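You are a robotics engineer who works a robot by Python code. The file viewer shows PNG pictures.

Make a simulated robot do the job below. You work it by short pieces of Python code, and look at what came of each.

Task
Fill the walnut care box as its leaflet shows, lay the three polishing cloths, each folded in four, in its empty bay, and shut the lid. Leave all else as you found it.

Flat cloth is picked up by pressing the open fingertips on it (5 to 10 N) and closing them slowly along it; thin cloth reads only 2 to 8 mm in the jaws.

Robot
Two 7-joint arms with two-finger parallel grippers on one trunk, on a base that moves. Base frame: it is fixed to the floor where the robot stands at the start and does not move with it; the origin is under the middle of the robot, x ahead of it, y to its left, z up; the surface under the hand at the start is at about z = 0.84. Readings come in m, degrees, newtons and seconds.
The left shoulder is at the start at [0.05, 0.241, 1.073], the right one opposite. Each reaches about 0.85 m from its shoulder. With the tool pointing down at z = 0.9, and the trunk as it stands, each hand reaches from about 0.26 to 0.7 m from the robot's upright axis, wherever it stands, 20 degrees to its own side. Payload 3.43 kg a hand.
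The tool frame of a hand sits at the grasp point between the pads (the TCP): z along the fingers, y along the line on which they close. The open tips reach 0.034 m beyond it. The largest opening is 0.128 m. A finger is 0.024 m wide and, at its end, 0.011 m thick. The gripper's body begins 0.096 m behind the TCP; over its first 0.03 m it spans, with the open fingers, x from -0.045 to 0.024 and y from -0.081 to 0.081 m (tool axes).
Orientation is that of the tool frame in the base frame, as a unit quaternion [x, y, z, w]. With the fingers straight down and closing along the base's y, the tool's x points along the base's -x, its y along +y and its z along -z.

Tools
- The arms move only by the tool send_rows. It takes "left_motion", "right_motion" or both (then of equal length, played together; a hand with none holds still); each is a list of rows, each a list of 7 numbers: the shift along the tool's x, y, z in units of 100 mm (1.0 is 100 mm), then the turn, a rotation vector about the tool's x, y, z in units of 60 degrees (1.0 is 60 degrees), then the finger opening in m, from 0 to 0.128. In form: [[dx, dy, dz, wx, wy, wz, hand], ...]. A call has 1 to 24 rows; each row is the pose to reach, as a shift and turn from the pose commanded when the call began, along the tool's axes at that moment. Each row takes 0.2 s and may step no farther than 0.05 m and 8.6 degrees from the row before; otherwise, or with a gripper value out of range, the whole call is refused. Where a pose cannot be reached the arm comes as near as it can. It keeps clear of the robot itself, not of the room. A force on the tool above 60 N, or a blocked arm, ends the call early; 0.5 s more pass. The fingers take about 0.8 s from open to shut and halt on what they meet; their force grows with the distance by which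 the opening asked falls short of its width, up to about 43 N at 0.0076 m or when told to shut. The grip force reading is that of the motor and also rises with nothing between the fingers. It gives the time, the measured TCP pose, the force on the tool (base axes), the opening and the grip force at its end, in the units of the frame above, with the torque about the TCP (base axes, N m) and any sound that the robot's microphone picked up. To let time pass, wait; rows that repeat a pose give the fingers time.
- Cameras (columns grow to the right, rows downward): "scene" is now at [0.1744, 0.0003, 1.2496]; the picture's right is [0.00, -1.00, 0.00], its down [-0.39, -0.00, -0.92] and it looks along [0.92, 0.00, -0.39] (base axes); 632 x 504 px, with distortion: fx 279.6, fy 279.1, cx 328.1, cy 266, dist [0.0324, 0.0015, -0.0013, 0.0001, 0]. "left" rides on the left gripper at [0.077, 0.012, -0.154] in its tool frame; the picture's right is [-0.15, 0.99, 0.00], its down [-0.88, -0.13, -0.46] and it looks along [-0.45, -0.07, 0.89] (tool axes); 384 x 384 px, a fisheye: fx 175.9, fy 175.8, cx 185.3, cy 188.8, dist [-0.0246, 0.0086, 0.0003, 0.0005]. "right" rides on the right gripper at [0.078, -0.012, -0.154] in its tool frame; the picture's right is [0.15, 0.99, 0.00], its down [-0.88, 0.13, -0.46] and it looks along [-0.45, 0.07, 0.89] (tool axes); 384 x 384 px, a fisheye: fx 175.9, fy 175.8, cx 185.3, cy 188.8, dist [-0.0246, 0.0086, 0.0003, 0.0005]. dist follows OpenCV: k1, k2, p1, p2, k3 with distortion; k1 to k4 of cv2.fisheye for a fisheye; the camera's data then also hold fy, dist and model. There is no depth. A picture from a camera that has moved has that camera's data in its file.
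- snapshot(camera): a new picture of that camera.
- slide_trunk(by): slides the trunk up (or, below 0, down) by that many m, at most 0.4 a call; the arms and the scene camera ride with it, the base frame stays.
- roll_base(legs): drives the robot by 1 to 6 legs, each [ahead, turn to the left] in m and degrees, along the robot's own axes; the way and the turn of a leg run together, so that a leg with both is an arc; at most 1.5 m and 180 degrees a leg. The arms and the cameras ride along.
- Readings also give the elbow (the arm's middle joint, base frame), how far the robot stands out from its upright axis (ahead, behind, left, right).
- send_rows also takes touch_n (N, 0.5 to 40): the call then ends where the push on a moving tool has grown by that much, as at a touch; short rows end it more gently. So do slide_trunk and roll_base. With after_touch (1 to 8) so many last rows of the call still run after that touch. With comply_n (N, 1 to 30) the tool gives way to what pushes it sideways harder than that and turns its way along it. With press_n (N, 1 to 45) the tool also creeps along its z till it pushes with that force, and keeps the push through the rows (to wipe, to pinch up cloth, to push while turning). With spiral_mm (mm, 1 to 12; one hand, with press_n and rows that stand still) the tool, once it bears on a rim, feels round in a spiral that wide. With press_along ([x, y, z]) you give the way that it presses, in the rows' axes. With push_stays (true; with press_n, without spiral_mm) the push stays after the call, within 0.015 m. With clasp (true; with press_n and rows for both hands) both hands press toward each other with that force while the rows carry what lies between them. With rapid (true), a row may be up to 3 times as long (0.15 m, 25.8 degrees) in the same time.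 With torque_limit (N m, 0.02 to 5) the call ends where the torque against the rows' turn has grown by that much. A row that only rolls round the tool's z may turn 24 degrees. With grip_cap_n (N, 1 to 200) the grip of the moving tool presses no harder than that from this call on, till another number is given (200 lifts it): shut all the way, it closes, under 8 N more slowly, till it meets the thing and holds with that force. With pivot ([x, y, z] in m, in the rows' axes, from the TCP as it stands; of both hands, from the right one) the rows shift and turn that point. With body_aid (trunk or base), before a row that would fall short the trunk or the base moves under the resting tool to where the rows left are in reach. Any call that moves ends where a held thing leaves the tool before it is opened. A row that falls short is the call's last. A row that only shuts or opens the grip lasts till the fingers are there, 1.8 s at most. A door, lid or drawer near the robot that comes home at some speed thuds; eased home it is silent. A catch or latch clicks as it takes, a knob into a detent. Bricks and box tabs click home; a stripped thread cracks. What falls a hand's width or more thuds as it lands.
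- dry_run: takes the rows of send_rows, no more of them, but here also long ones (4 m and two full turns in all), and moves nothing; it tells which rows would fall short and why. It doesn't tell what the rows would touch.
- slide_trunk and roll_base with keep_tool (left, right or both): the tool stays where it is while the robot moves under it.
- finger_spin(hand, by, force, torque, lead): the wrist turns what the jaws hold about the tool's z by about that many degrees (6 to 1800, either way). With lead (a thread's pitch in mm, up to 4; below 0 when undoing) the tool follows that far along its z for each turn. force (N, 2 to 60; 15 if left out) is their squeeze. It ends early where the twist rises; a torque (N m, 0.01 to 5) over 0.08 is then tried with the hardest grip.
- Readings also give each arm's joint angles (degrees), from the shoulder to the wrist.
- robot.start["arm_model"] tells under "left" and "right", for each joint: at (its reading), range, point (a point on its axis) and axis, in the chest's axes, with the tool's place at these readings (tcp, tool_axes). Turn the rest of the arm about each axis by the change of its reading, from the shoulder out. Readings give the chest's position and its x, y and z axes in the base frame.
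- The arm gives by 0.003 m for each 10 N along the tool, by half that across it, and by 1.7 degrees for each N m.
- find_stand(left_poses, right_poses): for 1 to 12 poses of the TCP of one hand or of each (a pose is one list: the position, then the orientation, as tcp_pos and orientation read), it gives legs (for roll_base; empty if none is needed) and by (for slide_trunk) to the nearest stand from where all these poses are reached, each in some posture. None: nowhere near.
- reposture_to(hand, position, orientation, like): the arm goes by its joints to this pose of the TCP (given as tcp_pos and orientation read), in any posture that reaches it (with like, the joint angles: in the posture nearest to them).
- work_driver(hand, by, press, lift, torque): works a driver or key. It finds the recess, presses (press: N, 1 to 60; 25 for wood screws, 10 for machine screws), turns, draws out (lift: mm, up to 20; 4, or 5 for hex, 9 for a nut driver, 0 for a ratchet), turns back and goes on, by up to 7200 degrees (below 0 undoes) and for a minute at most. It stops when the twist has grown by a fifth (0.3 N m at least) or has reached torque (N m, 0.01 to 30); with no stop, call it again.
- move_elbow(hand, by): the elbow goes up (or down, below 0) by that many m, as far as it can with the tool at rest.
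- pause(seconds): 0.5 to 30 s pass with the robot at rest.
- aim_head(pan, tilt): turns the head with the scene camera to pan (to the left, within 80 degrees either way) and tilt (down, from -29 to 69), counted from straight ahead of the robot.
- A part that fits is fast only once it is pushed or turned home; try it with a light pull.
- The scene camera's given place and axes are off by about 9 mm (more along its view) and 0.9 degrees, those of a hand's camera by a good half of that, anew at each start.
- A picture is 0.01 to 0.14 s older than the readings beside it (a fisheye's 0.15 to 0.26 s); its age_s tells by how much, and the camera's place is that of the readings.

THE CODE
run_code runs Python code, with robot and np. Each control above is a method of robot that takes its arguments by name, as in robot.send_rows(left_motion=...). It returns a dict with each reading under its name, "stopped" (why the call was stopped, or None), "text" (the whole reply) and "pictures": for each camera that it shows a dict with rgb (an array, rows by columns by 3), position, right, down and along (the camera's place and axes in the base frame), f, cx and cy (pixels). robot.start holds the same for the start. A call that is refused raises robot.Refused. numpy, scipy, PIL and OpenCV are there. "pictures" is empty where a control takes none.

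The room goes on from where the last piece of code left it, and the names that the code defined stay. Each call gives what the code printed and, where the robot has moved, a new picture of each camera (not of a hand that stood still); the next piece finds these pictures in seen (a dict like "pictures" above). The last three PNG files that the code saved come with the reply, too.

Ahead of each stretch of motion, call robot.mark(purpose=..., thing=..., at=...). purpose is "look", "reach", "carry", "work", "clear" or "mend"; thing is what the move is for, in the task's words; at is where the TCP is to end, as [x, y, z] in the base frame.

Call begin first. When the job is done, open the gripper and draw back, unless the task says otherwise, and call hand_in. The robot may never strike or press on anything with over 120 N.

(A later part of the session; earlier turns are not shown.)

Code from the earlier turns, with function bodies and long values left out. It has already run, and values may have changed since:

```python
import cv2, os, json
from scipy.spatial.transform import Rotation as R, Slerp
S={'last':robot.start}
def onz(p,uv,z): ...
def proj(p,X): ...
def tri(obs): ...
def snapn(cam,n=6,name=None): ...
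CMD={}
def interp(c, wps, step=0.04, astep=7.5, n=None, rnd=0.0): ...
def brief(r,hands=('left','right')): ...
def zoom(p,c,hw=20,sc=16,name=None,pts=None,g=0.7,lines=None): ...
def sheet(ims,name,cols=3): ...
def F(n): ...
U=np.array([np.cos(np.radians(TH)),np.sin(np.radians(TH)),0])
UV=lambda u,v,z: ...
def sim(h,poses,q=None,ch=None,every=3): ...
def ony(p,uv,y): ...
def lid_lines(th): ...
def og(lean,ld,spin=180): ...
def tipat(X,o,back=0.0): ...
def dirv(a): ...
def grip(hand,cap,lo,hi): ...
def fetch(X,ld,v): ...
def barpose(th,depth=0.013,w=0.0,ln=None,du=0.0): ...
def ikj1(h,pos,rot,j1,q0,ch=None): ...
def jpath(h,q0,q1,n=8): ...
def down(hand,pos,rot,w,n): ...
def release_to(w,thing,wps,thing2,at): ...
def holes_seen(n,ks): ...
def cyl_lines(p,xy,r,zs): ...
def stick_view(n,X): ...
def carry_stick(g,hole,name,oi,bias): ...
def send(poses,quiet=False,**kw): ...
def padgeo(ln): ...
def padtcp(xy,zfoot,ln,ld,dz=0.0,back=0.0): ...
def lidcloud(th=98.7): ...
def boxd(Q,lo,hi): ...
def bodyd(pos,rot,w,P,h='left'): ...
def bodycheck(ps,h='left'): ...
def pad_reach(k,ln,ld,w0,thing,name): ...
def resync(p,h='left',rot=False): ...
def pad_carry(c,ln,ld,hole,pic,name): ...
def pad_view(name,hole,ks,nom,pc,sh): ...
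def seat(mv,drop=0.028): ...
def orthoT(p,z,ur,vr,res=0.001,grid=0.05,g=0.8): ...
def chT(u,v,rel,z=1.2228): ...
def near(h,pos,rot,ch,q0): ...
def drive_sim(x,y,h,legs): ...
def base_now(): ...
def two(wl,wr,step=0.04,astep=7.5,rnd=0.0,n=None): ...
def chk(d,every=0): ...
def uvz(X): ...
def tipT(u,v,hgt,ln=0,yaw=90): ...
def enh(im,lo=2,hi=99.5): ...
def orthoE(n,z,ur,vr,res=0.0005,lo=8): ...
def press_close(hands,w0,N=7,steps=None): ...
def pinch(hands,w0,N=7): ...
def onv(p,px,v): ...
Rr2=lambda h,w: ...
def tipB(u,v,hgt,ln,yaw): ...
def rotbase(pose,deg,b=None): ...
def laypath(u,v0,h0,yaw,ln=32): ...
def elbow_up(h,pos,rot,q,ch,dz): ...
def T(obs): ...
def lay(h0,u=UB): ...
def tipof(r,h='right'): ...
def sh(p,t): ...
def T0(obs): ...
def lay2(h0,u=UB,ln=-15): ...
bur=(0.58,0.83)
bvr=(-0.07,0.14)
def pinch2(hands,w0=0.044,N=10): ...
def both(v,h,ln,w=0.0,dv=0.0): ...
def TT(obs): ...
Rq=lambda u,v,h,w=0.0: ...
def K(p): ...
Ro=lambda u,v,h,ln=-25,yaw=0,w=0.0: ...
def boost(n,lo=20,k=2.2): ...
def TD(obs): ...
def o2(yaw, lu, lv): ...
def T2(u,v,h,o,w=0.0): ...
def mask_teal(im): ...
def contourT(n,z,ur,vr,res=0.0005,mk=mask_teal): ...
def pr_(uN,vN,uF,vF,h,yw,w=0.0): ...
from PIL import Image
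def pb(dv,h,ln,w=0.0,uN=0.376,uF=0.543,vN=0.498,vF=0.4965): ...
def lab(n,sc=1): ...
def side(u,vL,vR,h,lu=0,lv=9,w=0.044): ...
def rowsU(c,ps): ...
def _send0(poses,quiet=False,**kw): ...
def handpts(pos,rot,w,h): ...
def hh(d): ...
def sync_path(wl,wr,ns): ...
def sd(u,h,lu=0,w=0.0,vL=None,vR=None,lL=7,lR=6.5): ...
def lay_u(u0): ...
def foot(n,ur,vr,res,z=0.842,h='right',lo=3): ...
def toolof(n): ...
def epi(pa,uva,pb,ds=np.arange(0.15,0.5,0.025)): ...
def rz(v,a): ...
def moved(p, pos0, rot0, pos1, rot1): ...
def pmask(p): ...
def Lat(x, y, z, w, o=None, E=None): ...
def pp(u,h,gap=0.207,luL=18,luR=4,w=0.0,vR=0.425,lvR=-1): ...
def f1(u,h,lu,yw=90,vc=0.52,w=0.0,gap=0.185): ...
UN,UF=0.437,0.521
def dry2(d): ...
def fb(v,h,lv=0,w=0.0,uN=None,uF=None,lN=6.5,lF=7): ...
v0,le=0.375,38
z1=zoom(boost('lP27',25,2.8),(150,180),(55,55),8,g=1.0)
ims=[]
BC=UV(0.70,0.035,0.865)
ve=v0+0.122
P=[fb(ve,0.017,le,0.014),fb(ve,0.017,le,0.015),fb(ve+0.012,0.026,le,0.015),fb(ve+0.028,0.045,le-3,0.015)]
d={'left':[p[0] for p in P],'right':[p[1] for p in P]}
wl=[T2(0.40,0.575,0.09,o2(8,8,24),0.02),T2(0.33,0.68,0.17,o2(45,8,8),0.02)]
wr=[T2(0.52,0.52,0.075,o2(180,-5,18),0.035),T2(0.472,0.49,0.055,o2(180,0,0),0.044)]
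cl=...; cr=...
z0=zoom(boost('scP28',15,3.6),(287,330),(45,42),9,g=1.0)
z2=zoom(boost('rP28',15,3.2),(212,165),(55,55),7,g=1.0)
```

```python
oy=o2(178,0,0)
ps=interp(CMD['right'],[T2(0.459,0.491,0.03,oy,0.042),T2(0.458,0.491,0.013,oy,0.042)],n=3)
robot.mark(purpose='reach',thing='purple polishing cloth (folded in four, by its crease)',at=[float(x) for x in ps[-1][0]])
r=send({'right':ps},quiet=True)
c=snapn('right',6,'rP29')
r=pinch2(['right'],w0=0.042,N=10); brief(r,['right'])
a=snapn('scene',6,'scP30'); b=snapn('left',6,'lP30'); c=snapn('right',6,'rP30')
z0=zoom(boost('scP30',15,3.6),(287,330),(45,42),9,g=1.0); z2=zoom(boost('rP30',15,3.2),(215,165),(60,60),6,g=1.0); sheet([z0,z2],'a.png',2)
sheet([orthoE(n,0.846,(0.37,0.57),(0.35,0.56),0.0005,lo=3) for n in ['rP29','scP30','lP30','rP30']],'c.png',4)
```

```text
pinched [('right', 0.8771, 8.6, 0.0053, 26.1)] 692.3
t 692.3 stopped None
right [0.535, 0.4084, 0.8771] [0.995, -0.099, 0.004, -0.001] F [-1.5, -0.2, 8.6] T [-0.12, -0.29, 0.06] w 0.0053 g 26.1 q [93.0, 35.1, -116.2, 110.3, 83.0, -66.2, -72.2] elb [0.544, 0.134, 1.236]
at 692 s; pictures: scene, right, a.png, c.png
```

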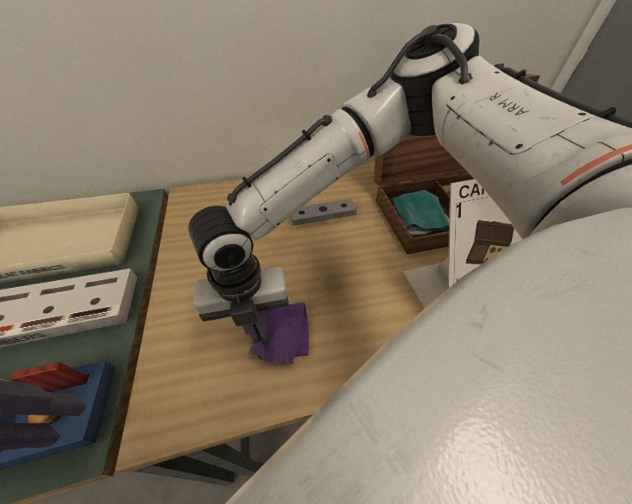

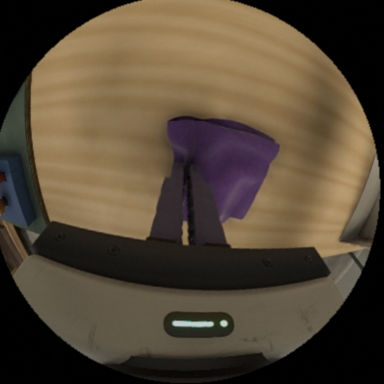

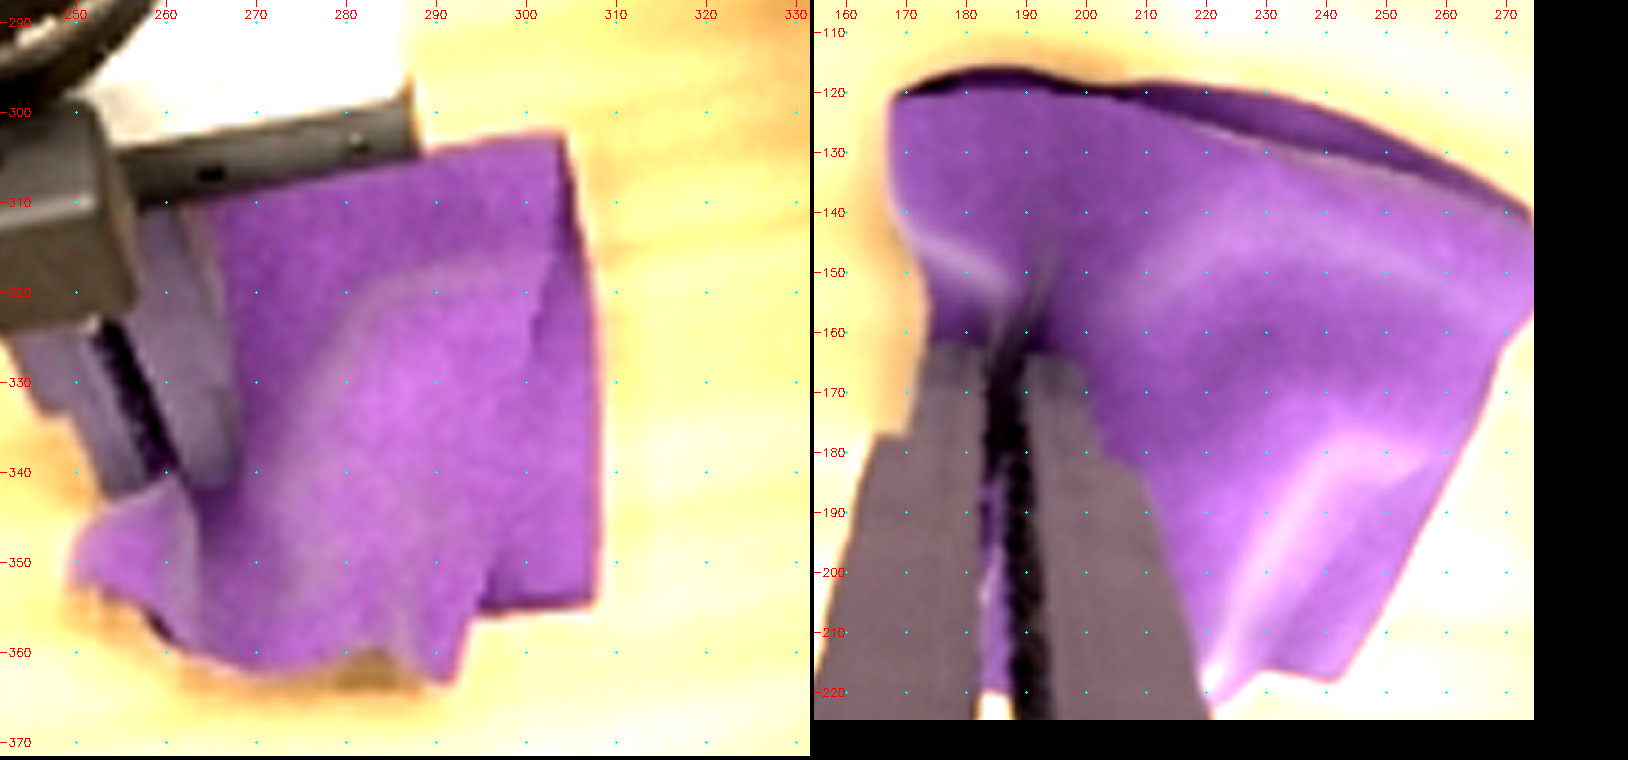

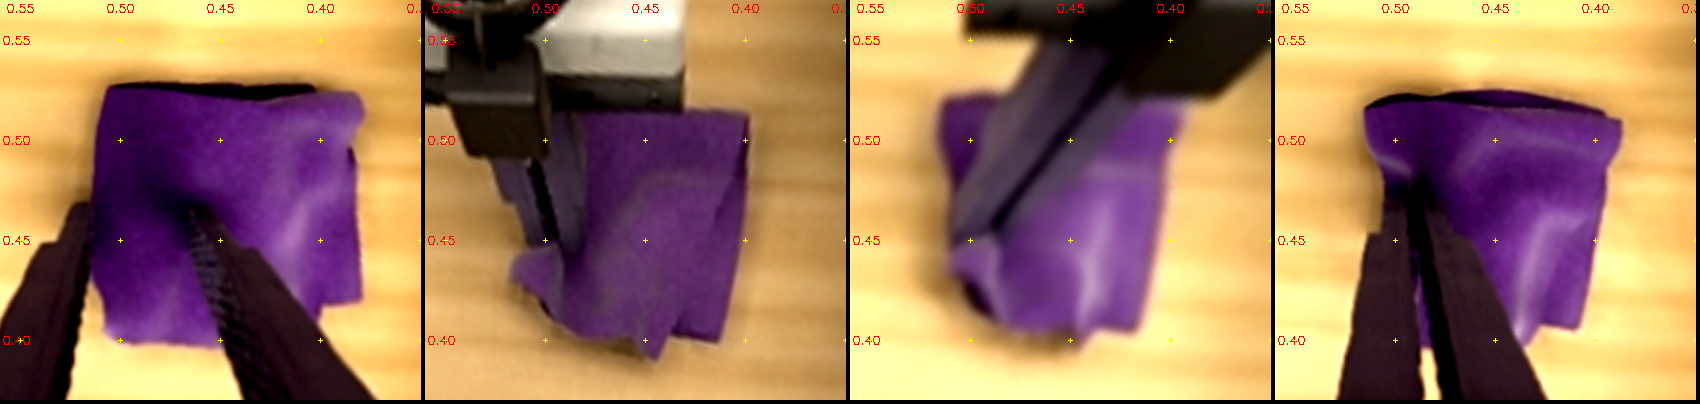

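```python
wr=[T2(0.458,0.491,0.004,o2(178,0,0)),T2(0.458,0.485,0.05,o2(176,0,0)),T2(0.465,0.47,0.125,o2(165,0,0)),T2(0.55,0.38,0.17,o2(100,0,0)),T2(0.66,0.26,0.18,o2(35,0,0)),T2(0.70,0.19,0.175,o2(0,0,0))]
ps=[wr[0]]+interp(wr[0],wr[1:],step=0.035,astep=8,rnd=0.7)
print(len(ps)); sim('right',ps,every=5); bodycheck(ps,'right'); assert dry2({'right':ps}); hh({'left':[tuple(CMD['left'])]*8,'right':ps[:8]})
robot.mark(purpose='carry',thing='purple polishing cloth, folded in four, to the bay',at=[float(x) for x in wr[-1][0]])
r=send({'right':ps})
a=snapn('scene',3,'scP31'); c=snapn('right',3,'rP31'); tipR=uvz(tipof(r)); pc=proj(a,tipof(r)[None])[0]; print(tipR,pc)
z1=zoom(boost('rP31',12,2.4),(188,160),(55,60),7,g=0.9); z0=zoom(boost('scP31',10,3.0),(pc[0]-3,pc[1]+15),(35,35),12,g=0.9); sheet([z0,z1],'a.png',2)
```

```text
26
0 [0.534 0.407 0.879] [  93.   35. -116.  110.   84.  -66.  -72.] 0.0 [0.54 0.13 1.24] [0.149 0.149 0.334]
5 [0.549 0.368 1.008] [ 108.   46. -109.  117.   99.  -79.  -57.] 0.0 [0.52 0.07 1.3 ] [0.191 0.192 0.298]
10 [0.589 0.307 1.034] [ 113.   56. -111.  113.  101.  -84.  -32.] 0.0 [0.49 0.03 1.3 ] [0.197 0.191 0.246]
15 [0.637 0.234 1.049] [ 117.   64. -114.  105.  101.  -88.   -9.] 0.0 [ 0.46 -0.01  1.29] [0.196 0.187 0.201]
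20 [0.689 0.153 1.055] [ 118.   68. -116.   91.  100.  -90.   12.] 0.0 [ 0.45 -0.03  1.29] [0.192 0.184 0.188]
25 [0.722 0.069 1.05 ] [ 118.   71. -118.   77.   99.  -91.   34.] 0.0 [ 0.44 -0.04  1.28] [0.188 0.178 0.202]
min clearance [0.149 0.149 0.187] max err 0.0 end q [ 118.   71. -118.   77.   99.  -91.   34.]
body: lid 0.122 leaflet 0.129
every row is in reach
hand-hand [0.108 0.115 0.118 0.121 0.136 0.158 0.177 0.193]
t 698.6 stopped None
right [0.7219, 0.0691, 1.0505] [0.087, 0.996, -0.001, 0.001] F [-0.2, 1.8, -1.0] T [-0.36, 0.21, 0.06] w 0.0034 g 42.8 q [116.7, 71.4, -115.9, 77.4, 98.0, -91.3, 34.6] elb [0.441, -0.037, 1.277]
  > right joints allow a turn about the tool's z of: [130.0, -200.0]
[0.7    0.1897 1.0165] [371.8375 173.0165]
at 699 s; pictures: scene, right, a.png
```

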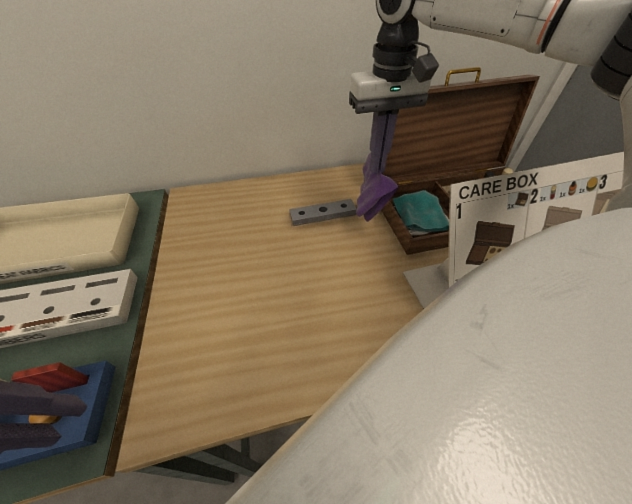

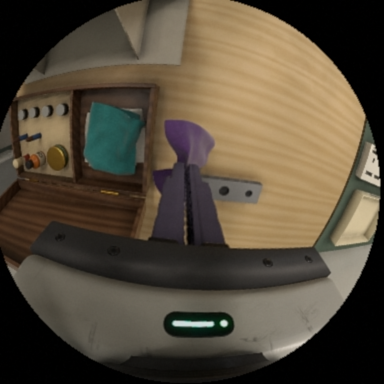

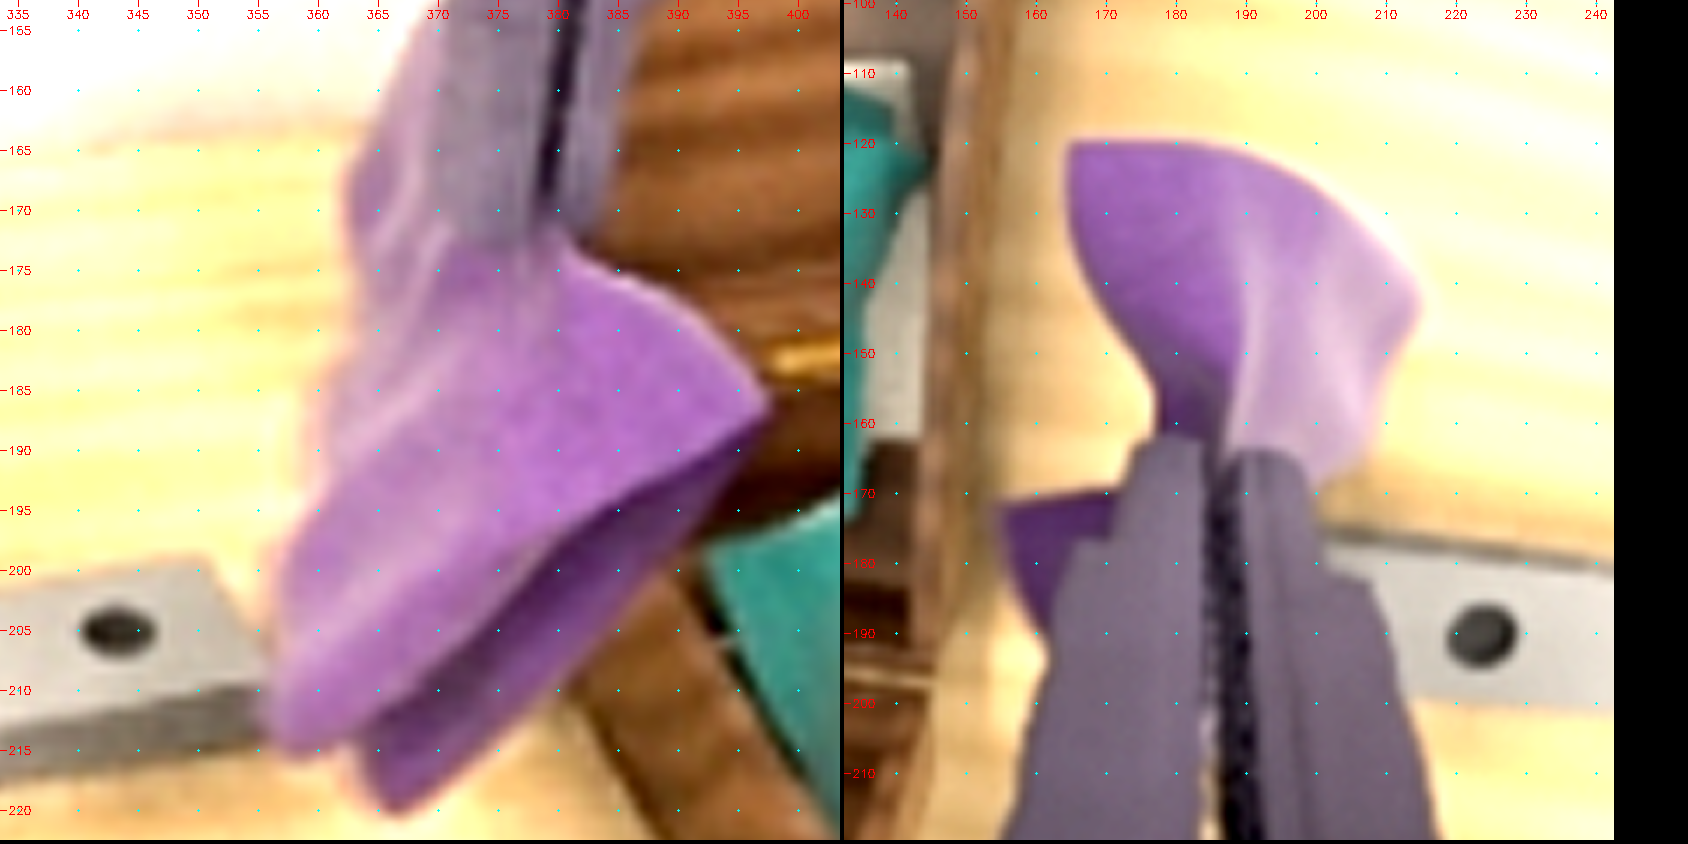

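```python
a=snapn('scene',10,'scP31'); c=snapn('right',10,'rP31'); b=snapn('left',10,'lP31')
sc,rc=a,c
for a_,b_ in [((397,186.5),(164.5,120)),((357,214),(214,143)),((366,220),(205,140)),((366,220),(200,150)),((363,167),(190,215))]:
    print(a_,b_,end=' '); X=TD([(sc,a_),(rc,b_)]); print('    rel',(uvz(X)-tipR).round(3))
epi(rc,(155,172),[sc],np.arange(0.2,0.34,0.02))
z1=zoom(boost('rP31',12,2.6),(188,175),(45,62),7,g=0.9); z0=zoom(boost('scP31',10,3.4),(375,188),(30,36),12,g=0.9); 
pc=proj(b,tipof(S['last'])[None])[0]; print(pc)
sheet([z0,z1],'a.png',2)
```

```text
(397, 186.5) (164.5, 120) [0.64  0.157 1.015] [0.0013, 0.0013] dist from grip 0.068
    rel [-0.06  -0.033 -0.001]
(357, 214) (214, 143) [0.673 0.229 0.932] [0.0024, 0.0024] dist from grip 0.097
    rel [-0.027  0.039 -0.085]
(366, 220) (205, 140) [0.67  0.211 0.915] [0.0084, 0.0084] dist from grip 0.108
    rel [-0.03   0.022 -0.102]
(366, 220) (200, 150) [0.69  0.205 0.899] [0.0117, 0.0117] dist from grip 0.119
    rel [-0.01   0.016 -0.118]
(363, 167) (190, 215) [0.753 0.198 1.009] [0.0089, 0.0089] dist from grip 0.055
    rel [ 0.053  0.008 -0.008]
  d0.200 [-0.    -0.035  0.005] |0.036| [array([387., 169.])]
  d0.220 [ 0.007 -0.038 -0.013] |0.041| [array([386., 174.])]
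  d0.240 [ 0.015 -0.04  -0.031] |0.053| [array([384., 179.])]
  d0.260 [ 0.023 -0.043 -0.049] |0.069| [array([383., 184.])]
  d0.280 [ 0.03  -0.045 -0.068] |0.087| [array([381., 188.])]
  d0.300 [ 0.038 -0.047 -0.086] |0.105| [array([380., 192.])]
  d0.320 [ 0.046 -0.05  -0.104] |0.124| [array([379., 196.])]
  d0.340 [ 0.054 -0.052 -0.123] |0.144| [array([377., 200.])]
[ -5.0359 168.9776]
at 700 s; pictures: a.png
```

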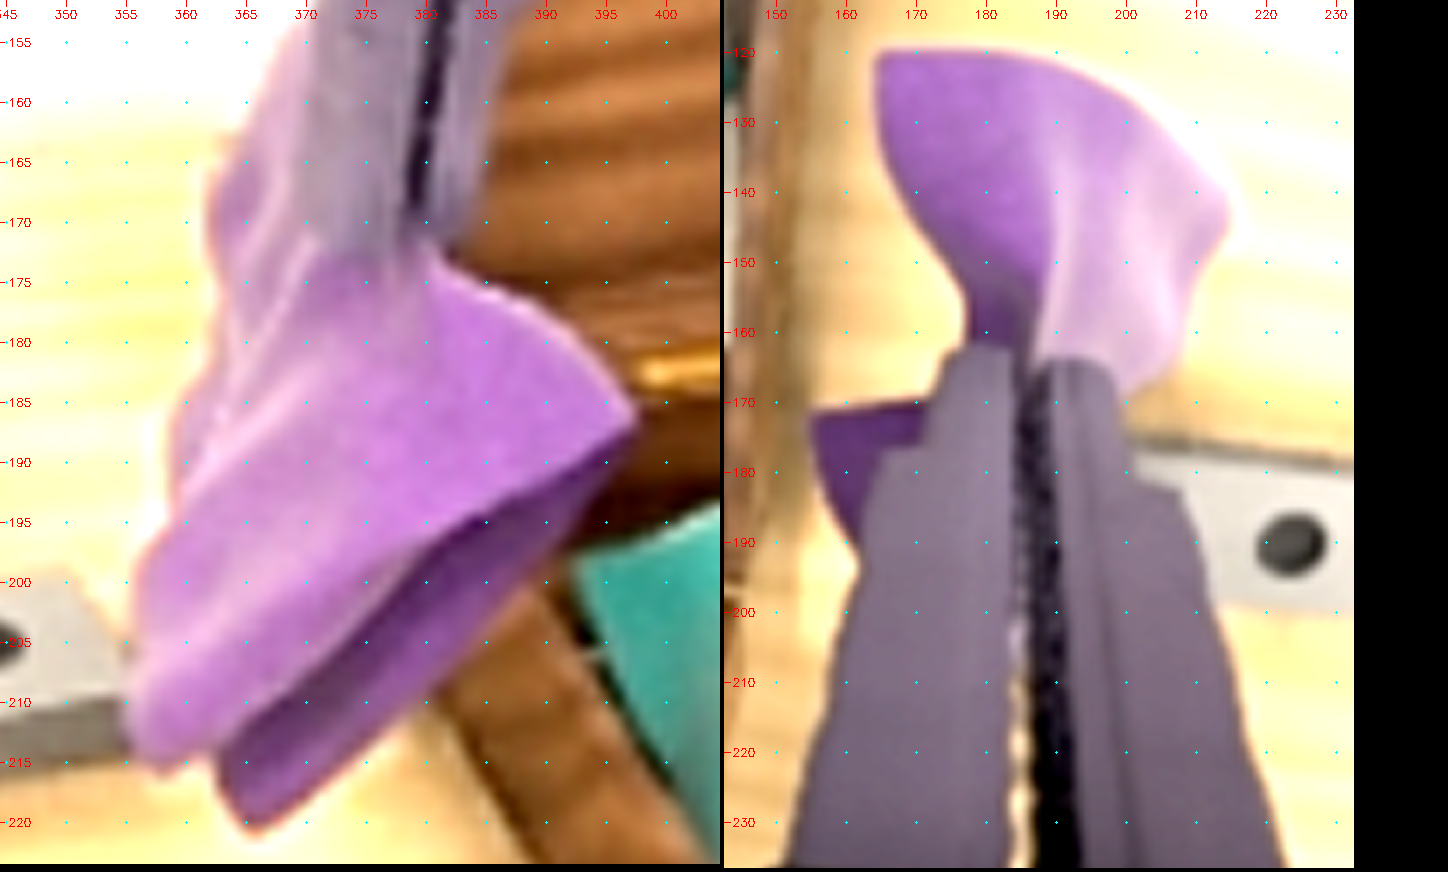

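```python
wr=[T2(0.712,0.19,0.14,o2(25,0,0)),T2(0.713,0.178,0.113,o2(35,0,0)),T2(0.712,0.14,0.108,o2(30,0,0)),T2(0.713,0.09,0.09,o2(16,0,0)),T2(0.715,0.05,0.07,o2(4,0,0)),T2(0.715,0.014,0.055,o2(-2,0,0))]
ps=interp(CMD['right'],wr,step=0.018,astep=6,rnd=0.5); print(len(ps)); q=sim('right',ps,every=4); m=bodycheck(ps,'right'); assert dry2({'right':ps}) and m>0.06
robot.mark(purpose='carry',thing='purple polishing cloth into the bay, on the other two',at=[float(x) for x in wr[-1][0]])
r=send({'right':ps})
a=snapn('scene',10,'scP32'); c=snapn('right',10,'rP32')
z1=zoom(boost('rP32',12,2.6),(205,165),(65,65),6,g=0.9); z0=zoom(boost('scP32',10,3.4),(422,208),(32,30),13,g=0.9); sheet([z0,z1],'a.png',2)
Image.fromarray(orthoT(F('rP32'),0.88,(0.59,0.83),(-0.07,0.14),0.0004,g=0.6)).save('b.png')
```

```text
16
0 [0.725 0.069 1.042] [ 115.   71. -116.   77.   98.  -90.   28.] 0.0 [ 0.44 -0.04  1.28] [0.184 0.174 0.204]
4 [0.733 0.062 1.004] [ 110.   70. -117.   74.   99.  -84.    3.] 0.0 [ 0.45 -0.03  1.27] [0.174 0.158 0.213]
8 [0.723 0.005 0.978] [ 109.   75. -118.   71.   98.  -82.   -2.] 0.0 [ 0.43 -0.05  1.25] [0.169 0.14  0.21 ]
12 [ 0.715 -0.059  0.951] [ 105.   78. -120.   63.  100.  -78.    6.] 0.0 [ 0.42 -0.06  1.24] [0.165 0.124 0.21 ]
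15 [ 0.707 -0.107  0.93 ] [ 101.   78. -121.   54.  104.  -75.    6.] 0.0 [ 0.42 -0.06  1.24] [0.16  0.112 0.208]
min clearance [0.16  0.112 0.204] max err 0.0 end q [ 101.   78. -121.   54.  104.  -75.    6.]
body: lid 0.071 leaflet 0.096
every row is in reach
t 703.6 stopped None
right [0.7067, -0.1069, 0.9303] [0.105, 0.994, -0.001, -0.001] F [-1.1, 1.4, 0.0] T [-0.15, -0.07, 0.09] w 0.0034 g 42.9 q [99.2, 78.5, -118.0, 54.5, 102.7, -75.9, 6.4] elb [0.419, -0.058, 1.236]
  > right joints allow a turn about the tool's z of: [160.0, -170.0]
at 704 s; pictures: scene, right, a.png, b.png
```

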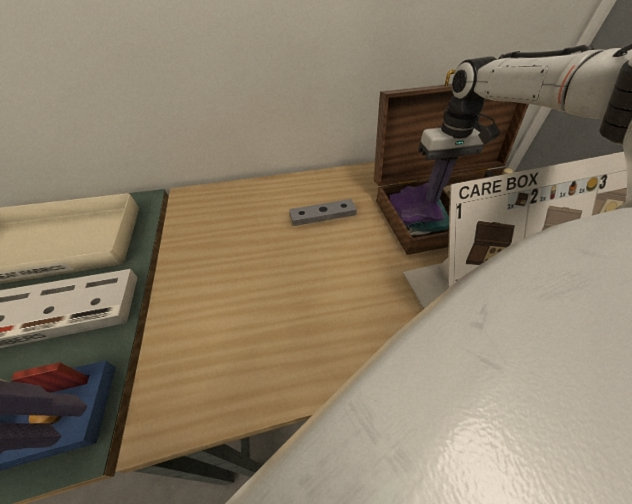

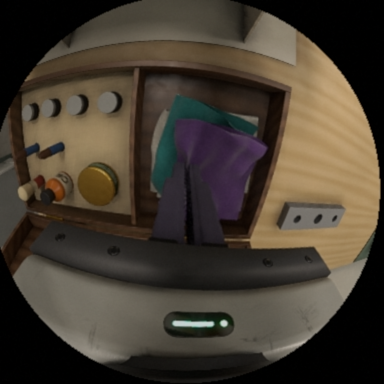

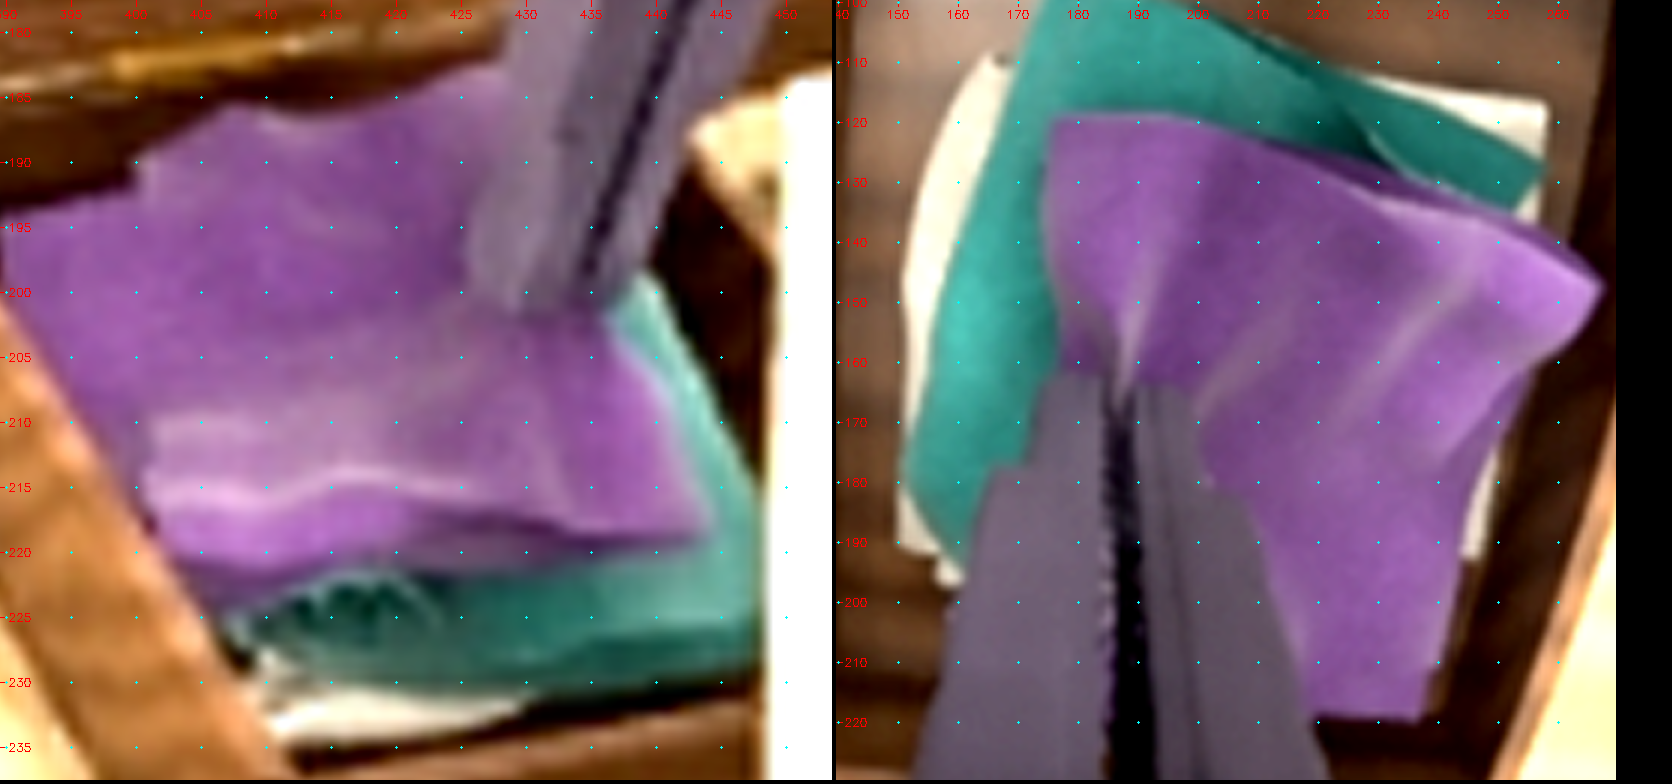

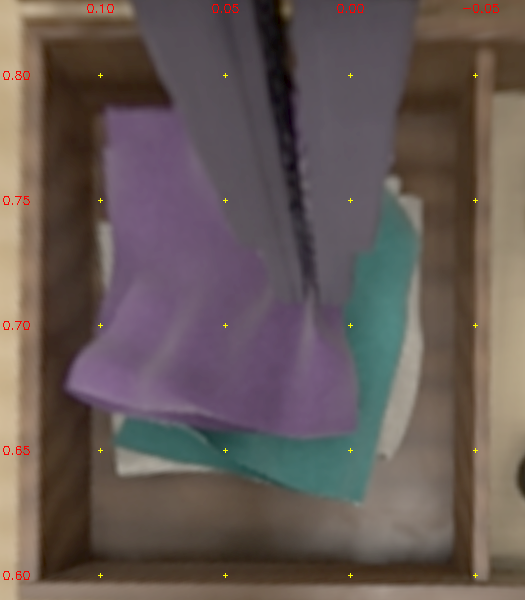

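```python
oq=o2(-2,0,0)
ps=[T2(0.709,0.009,0.054,oq,0.0),T2(0.704,0.005,0.053,oq,0.0),T2(0.704,0.002,0.053,oq,0.02),T2(0.704,-0.003,0.056,oq,0.04),T2(0.704,-0.005,0.066,oq,0.046),T2(0.704,-0.003,0.09,oq,0.046),T2(0.706,0.01,0.12,oq,0.046),T2(0.712,0.035,0.15,oq,0.05)]
chk({'right':ps}); assert dry2({'right':ps})
robot.mark(purpose='clear',thing='purple polishing cloth (let go in the bay)',at=[float(x) for x in ps[-1][0]])
r=send({'right':ps},quiet=True); r=robot.pause(seconds=0.5); S['last']=r; brief(r,['right'])
a=snapn('scene',12,'scP33'); c=snapn('right',12,'rP33')
z1=zoom(boost('rP33',12,2.6),(188,145),(55,55),8,g=0.9); z0=zoom(boost('scP33',10,3.4),(420,208),(32,30),14,g=0.9); sheet([z0,z1],'a.png',2)
Image.fromarray(orthoT(F('rP33'),0.882,(0.59,0.83),(-0.07,0.14),0.0004,g=0.6)).save('b.png')
```

```text
right min clearance [0.161 0.107 0.196] max err 0.0001 end q [ 112.   80. -112.   61.   93.  -92.   12.]
body: lid 0.093 leaflet 0.084
every row is in reach
t 706.2 stopped None
right [0.7064, -0.0859, 1.0251] [0.104, 0.995, 0.002, 0.002] F [-1.9, 0.0, -0.4] T [-0.01, -0.27, -0.08] w 0.0502 g 0.0 q [116.3, 80.7, -117.1, 61.3, 94.3, -90.8, 11.8] elb [0.405, -0.066, 1.254]
at 706 s; pictures: scene, right, a.png, b.png
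```

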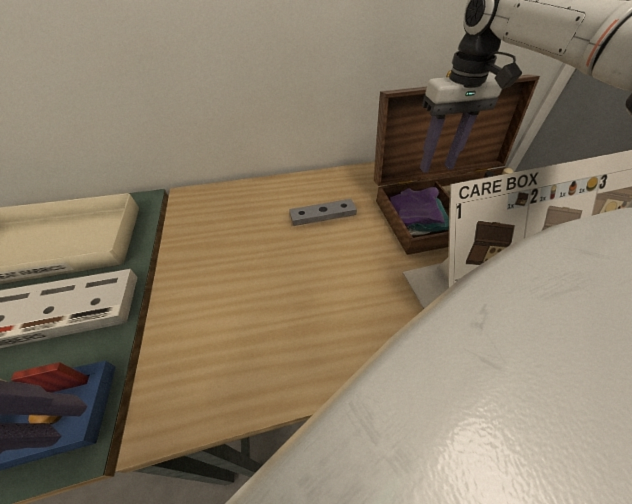

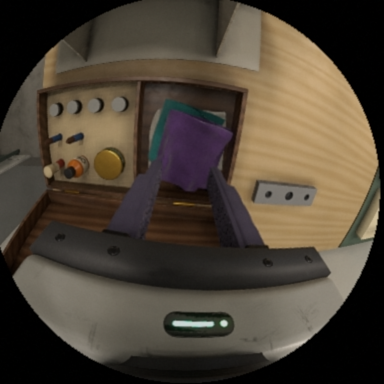

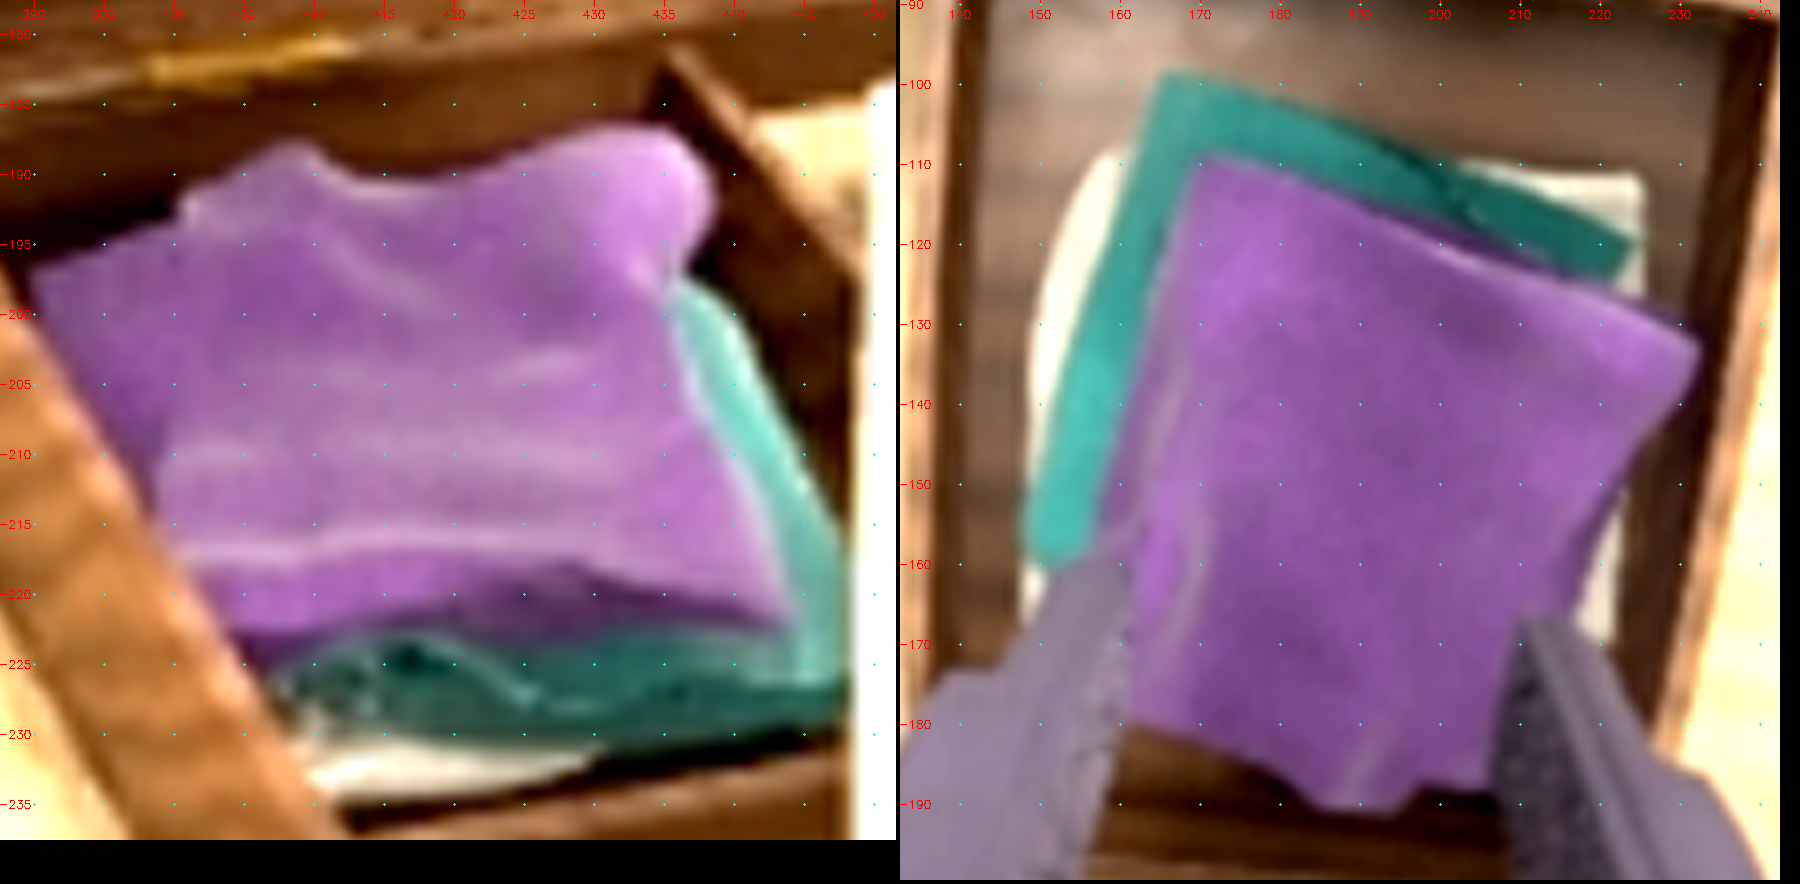

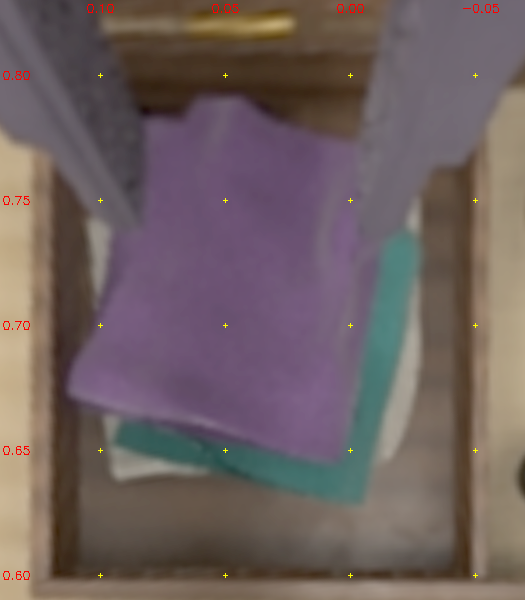

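```python
for nm,a_,b_ in [('near-left',(232.5,133),(400,220)),('double corner',(170,108.5),(444,222)),('top corner',(195,190.5),(400.5,192)),('kink',(187,191),(408.5,188)),('crease far',(161,179),(435,187))]:
    X,e=tri([(F('rP33'),a_),(F('scP33'),b_)]); print(nm,(uvz(X)-[0,0,0.841]).round(3),e)
X,e=tri([(F('rP32'),(237,219.5)),(F('scP32'),(389.5,194.5))]); print('lower corner (before last 1 cm)',(uvz(X)-[0,0,0.841]).round(3),e)
for h in (0.025,0.035,0.045): print(h,uvz(np.ravel(onz(F('scP33'),(389.5,197),0.841+h))).round(3))
print(bur,bvr)
p=F('rP33'); rim=[proj(p,np.array([UV(u,v,0.891) for u,v in [(0.603,-0.046),(0.603,0.115),(0.81,0.115),(0.81,-0.046),(0.603,-0.046)]]))]
zoom(boost('rP33',12,2.6),(188,140),(70,70),7,'a.png',g=0.9,lines=rim);
```

```text
near-left [0.675 0.116 0.035] [0.0015, 0.0015]
double corner [0.647 0.005 0.028] [0.0026, 0.0026]
top corner [0.795 0.063 0.029] [0.0011, 0.0011]
kink [0.788 0.046 0.044] [0.0021, 0.0021]
crease far [ 0.755 -0.005  0.063] [0.0077, 0.0077]
lower corner (before last 1 cm) [0.789 0.1   0.032] [0.002, 0.002]
0.025 [0.784 0.1   0.866]
0.035 [0.772 0.106 0.876]
0.045 [0.759 0.113 0.886]
(0.58, 0.83) (-0.07, 0.14)
at 706 s; pictures: a.png
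```

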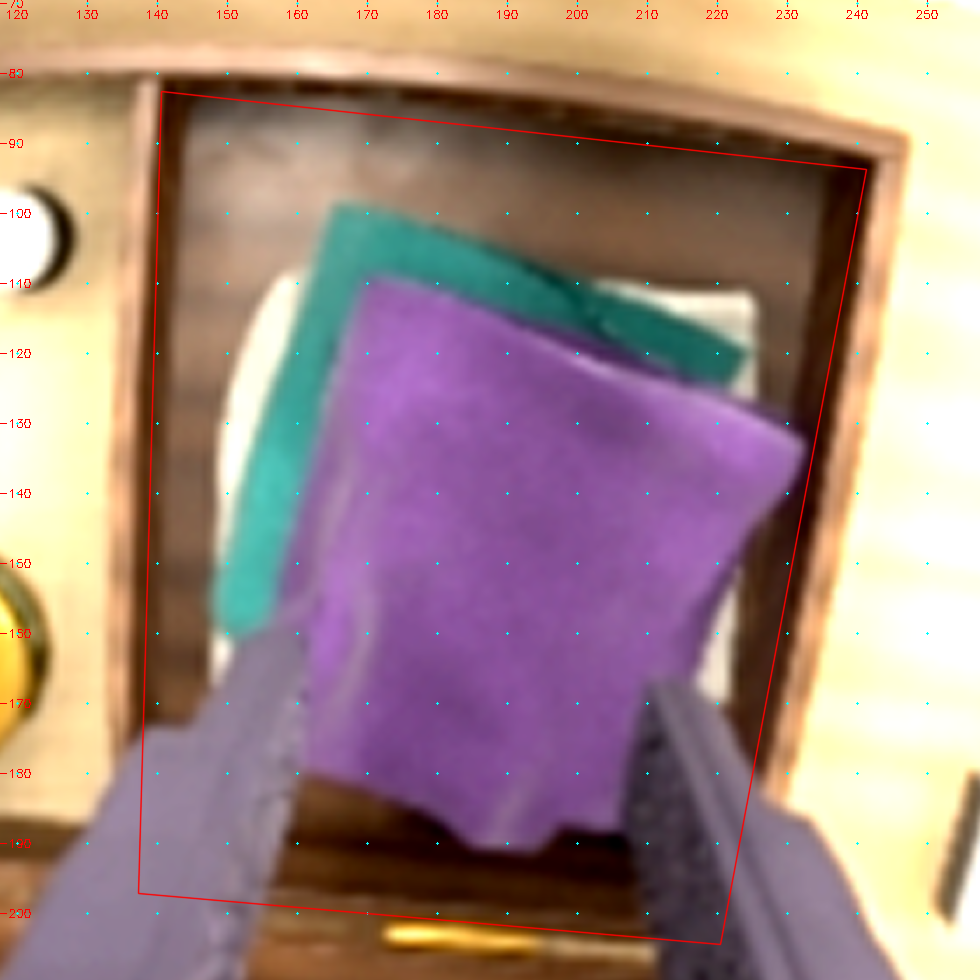

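```python
oq=o2(-12,12,0)
wr=[T2(0.765,0.042,0.11,o2(-8,9,0),0.04),T2(0.783,0.046,0.068,oq,0.036)]
ps=interp(CMD['right'],wr,step=0.025,rnd=0.6); full=ps+[T2(0.785,0.046,0.036,oq,0.036),T2(0.787,0.07,0.04,oq,0.0)]
sim('right',full,every=0); m=bodycheck(full,'right'); assert dry2({'right':full}) and m>0.025
robot.mark(purpose='mend',thing='purple polishing cloth (even out its top corner)',at=[float(x) for x in wr[-1][0]])
r=send({'right':ps},quiet=True); brief(r,['right'])
a=snapn('scene',8,'scP34'); c=snapn('right',12,'rP34')
z1=zoom(boost('rP34',12,3.0),(190,160),(50,50),9,g=0.9); z0=zoom(boost('scP34',10,3.4),(412,195),(28,28),14,g=0.9); sheet([z0,z1],'a.png',2)
```

```text
min clearance [0.145 0.105 0.217] max err 0.0 end q [  97.   72. -122.   55.  104.  -60.   23.]
body: lid 0.035 leaflet 0.118
every row is in reach
t 707.8 stopped None
right [0.7722, -0.0859, 0.9427] [0.189, 0.976, 0.002, 0.106] F [-1.6, -0.2, 0.0] T [-0.02, -0.28, 0.02] w 0.0353 g 0.1 q [99.9, 75.6, -117.8, 55.6, 100.7, -64.4, 20.8] elb [0.431, -0.049, 1.239]
  > right joints allow a turn about the tool's z of: [150.0, -190.0]
at 708 s; pictures: scene, right, a.png
```

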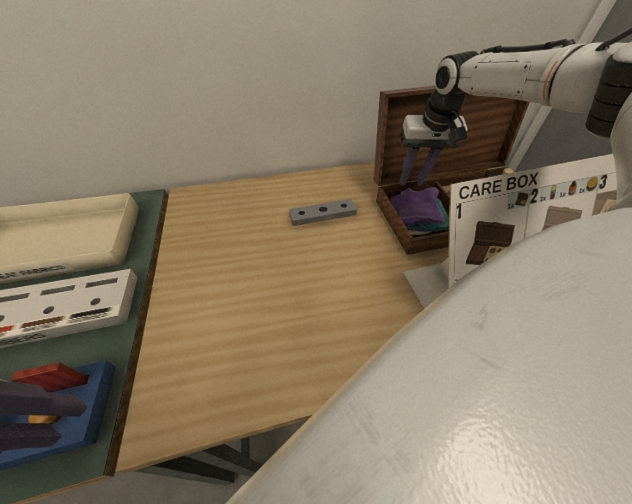

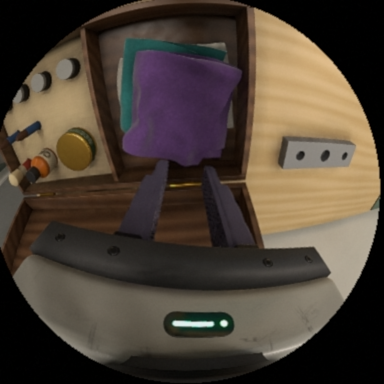

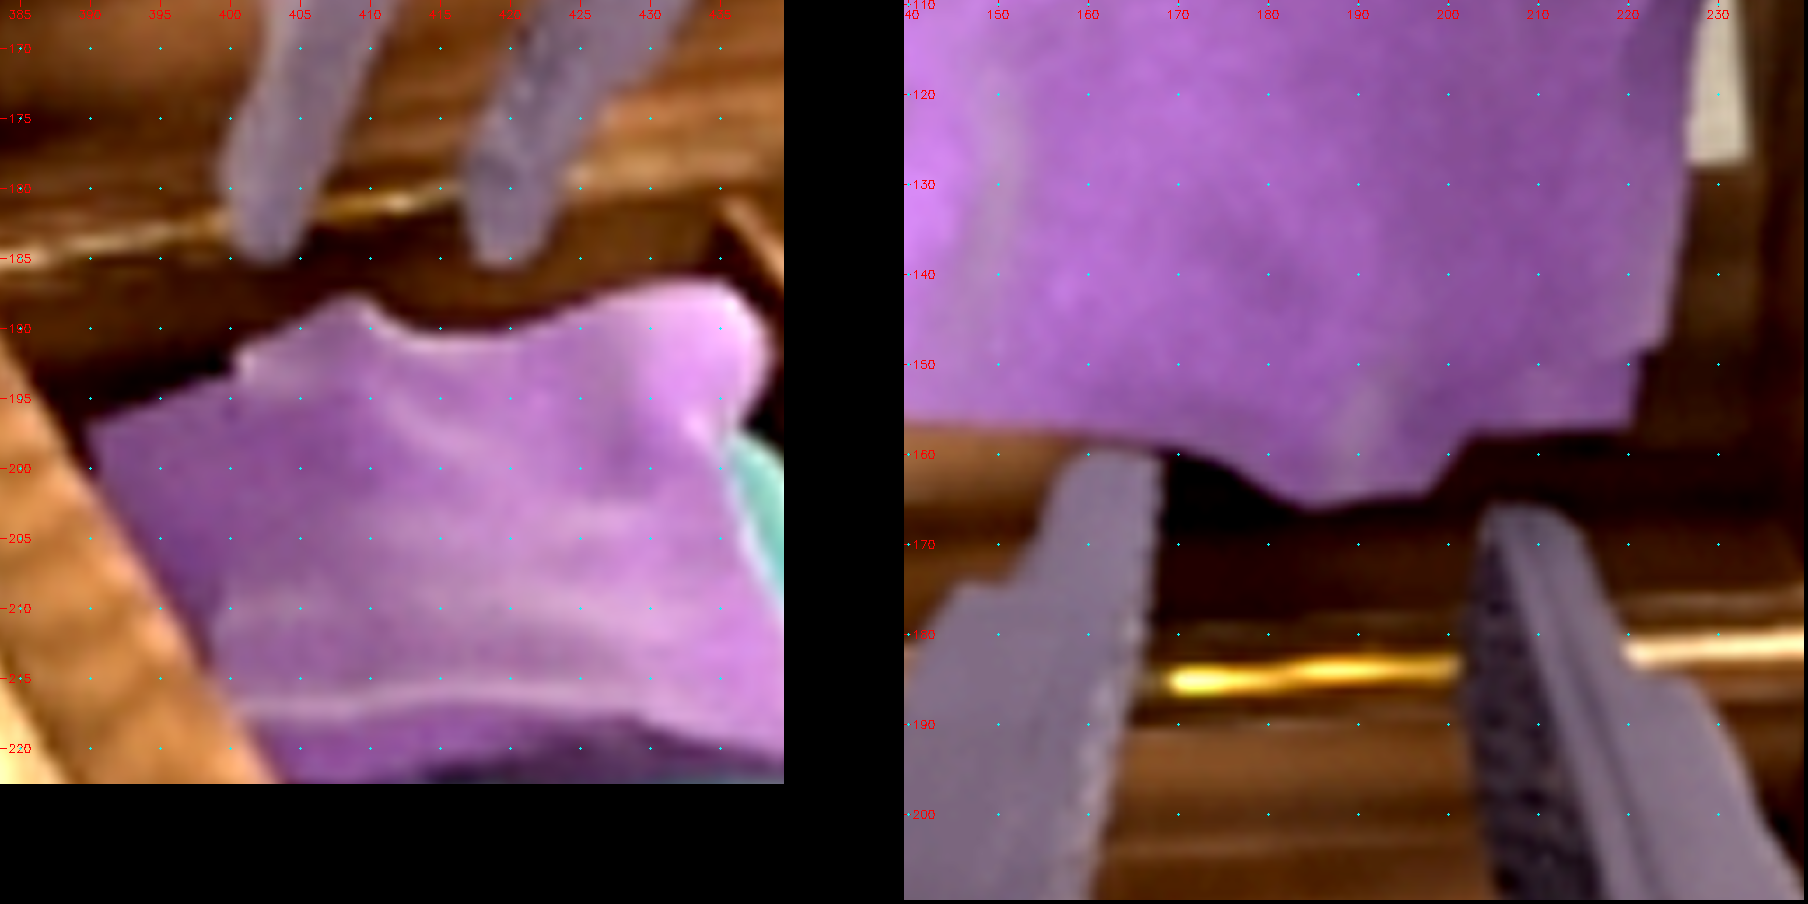

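```python
H0=np.array([0,0,0.841])
def T3(nm,obs):
    X,e=tri([(F(n),uv) for n,uv in obs]); print(nm,(uvz(X)-H0).round(3),e); return X
Xc=T3('top corner',[('rP34',(198,164.5)),('rP33',(195,190.5)),('scP34',(400.5,192))])
Xk=T3('kink',[('rP34',(185,166)),('rP33',(186,191)),('scP34',(408.8,187.7))])
T3('lower a',[('rP34',(220,157)),('scP34',(389.7,197))]); T3('lower b',[('rP34',(224,148)),('scP34',(389.7,197))])
T3('valley',[('rP34',(173,159.5)),('rP33',(178,185)),('scP34',(415,190.5))])
for uv in [(220,157),(224,148)]: print(uvz(np.ravel(onz(F('rP34'),uv,0.841+0.028))).round(3))
zoom(boost('rP34',12,2.6),(183,105),(75,75),6,'a.png',g=0.9);
```

```text
top corner [0.796 0.063 0.028] [0.0021, 0.0011, 0.0019]
kink [0.789 0.045 0.044] [0.001, 0.0011, 0.0021]
lower a [0.793 0.095 0.018] [0.0011, 0.0011]
lower b [0.778 0.1   0.027] [0.0024, 0.0024]
valley [0.781 0.029 0.038] [0.0021, 0.0011, 0.003]
[0.789 0.093 0.869]
[0.775 0.098 0.869]
at 708 s; pictures: a.png
```

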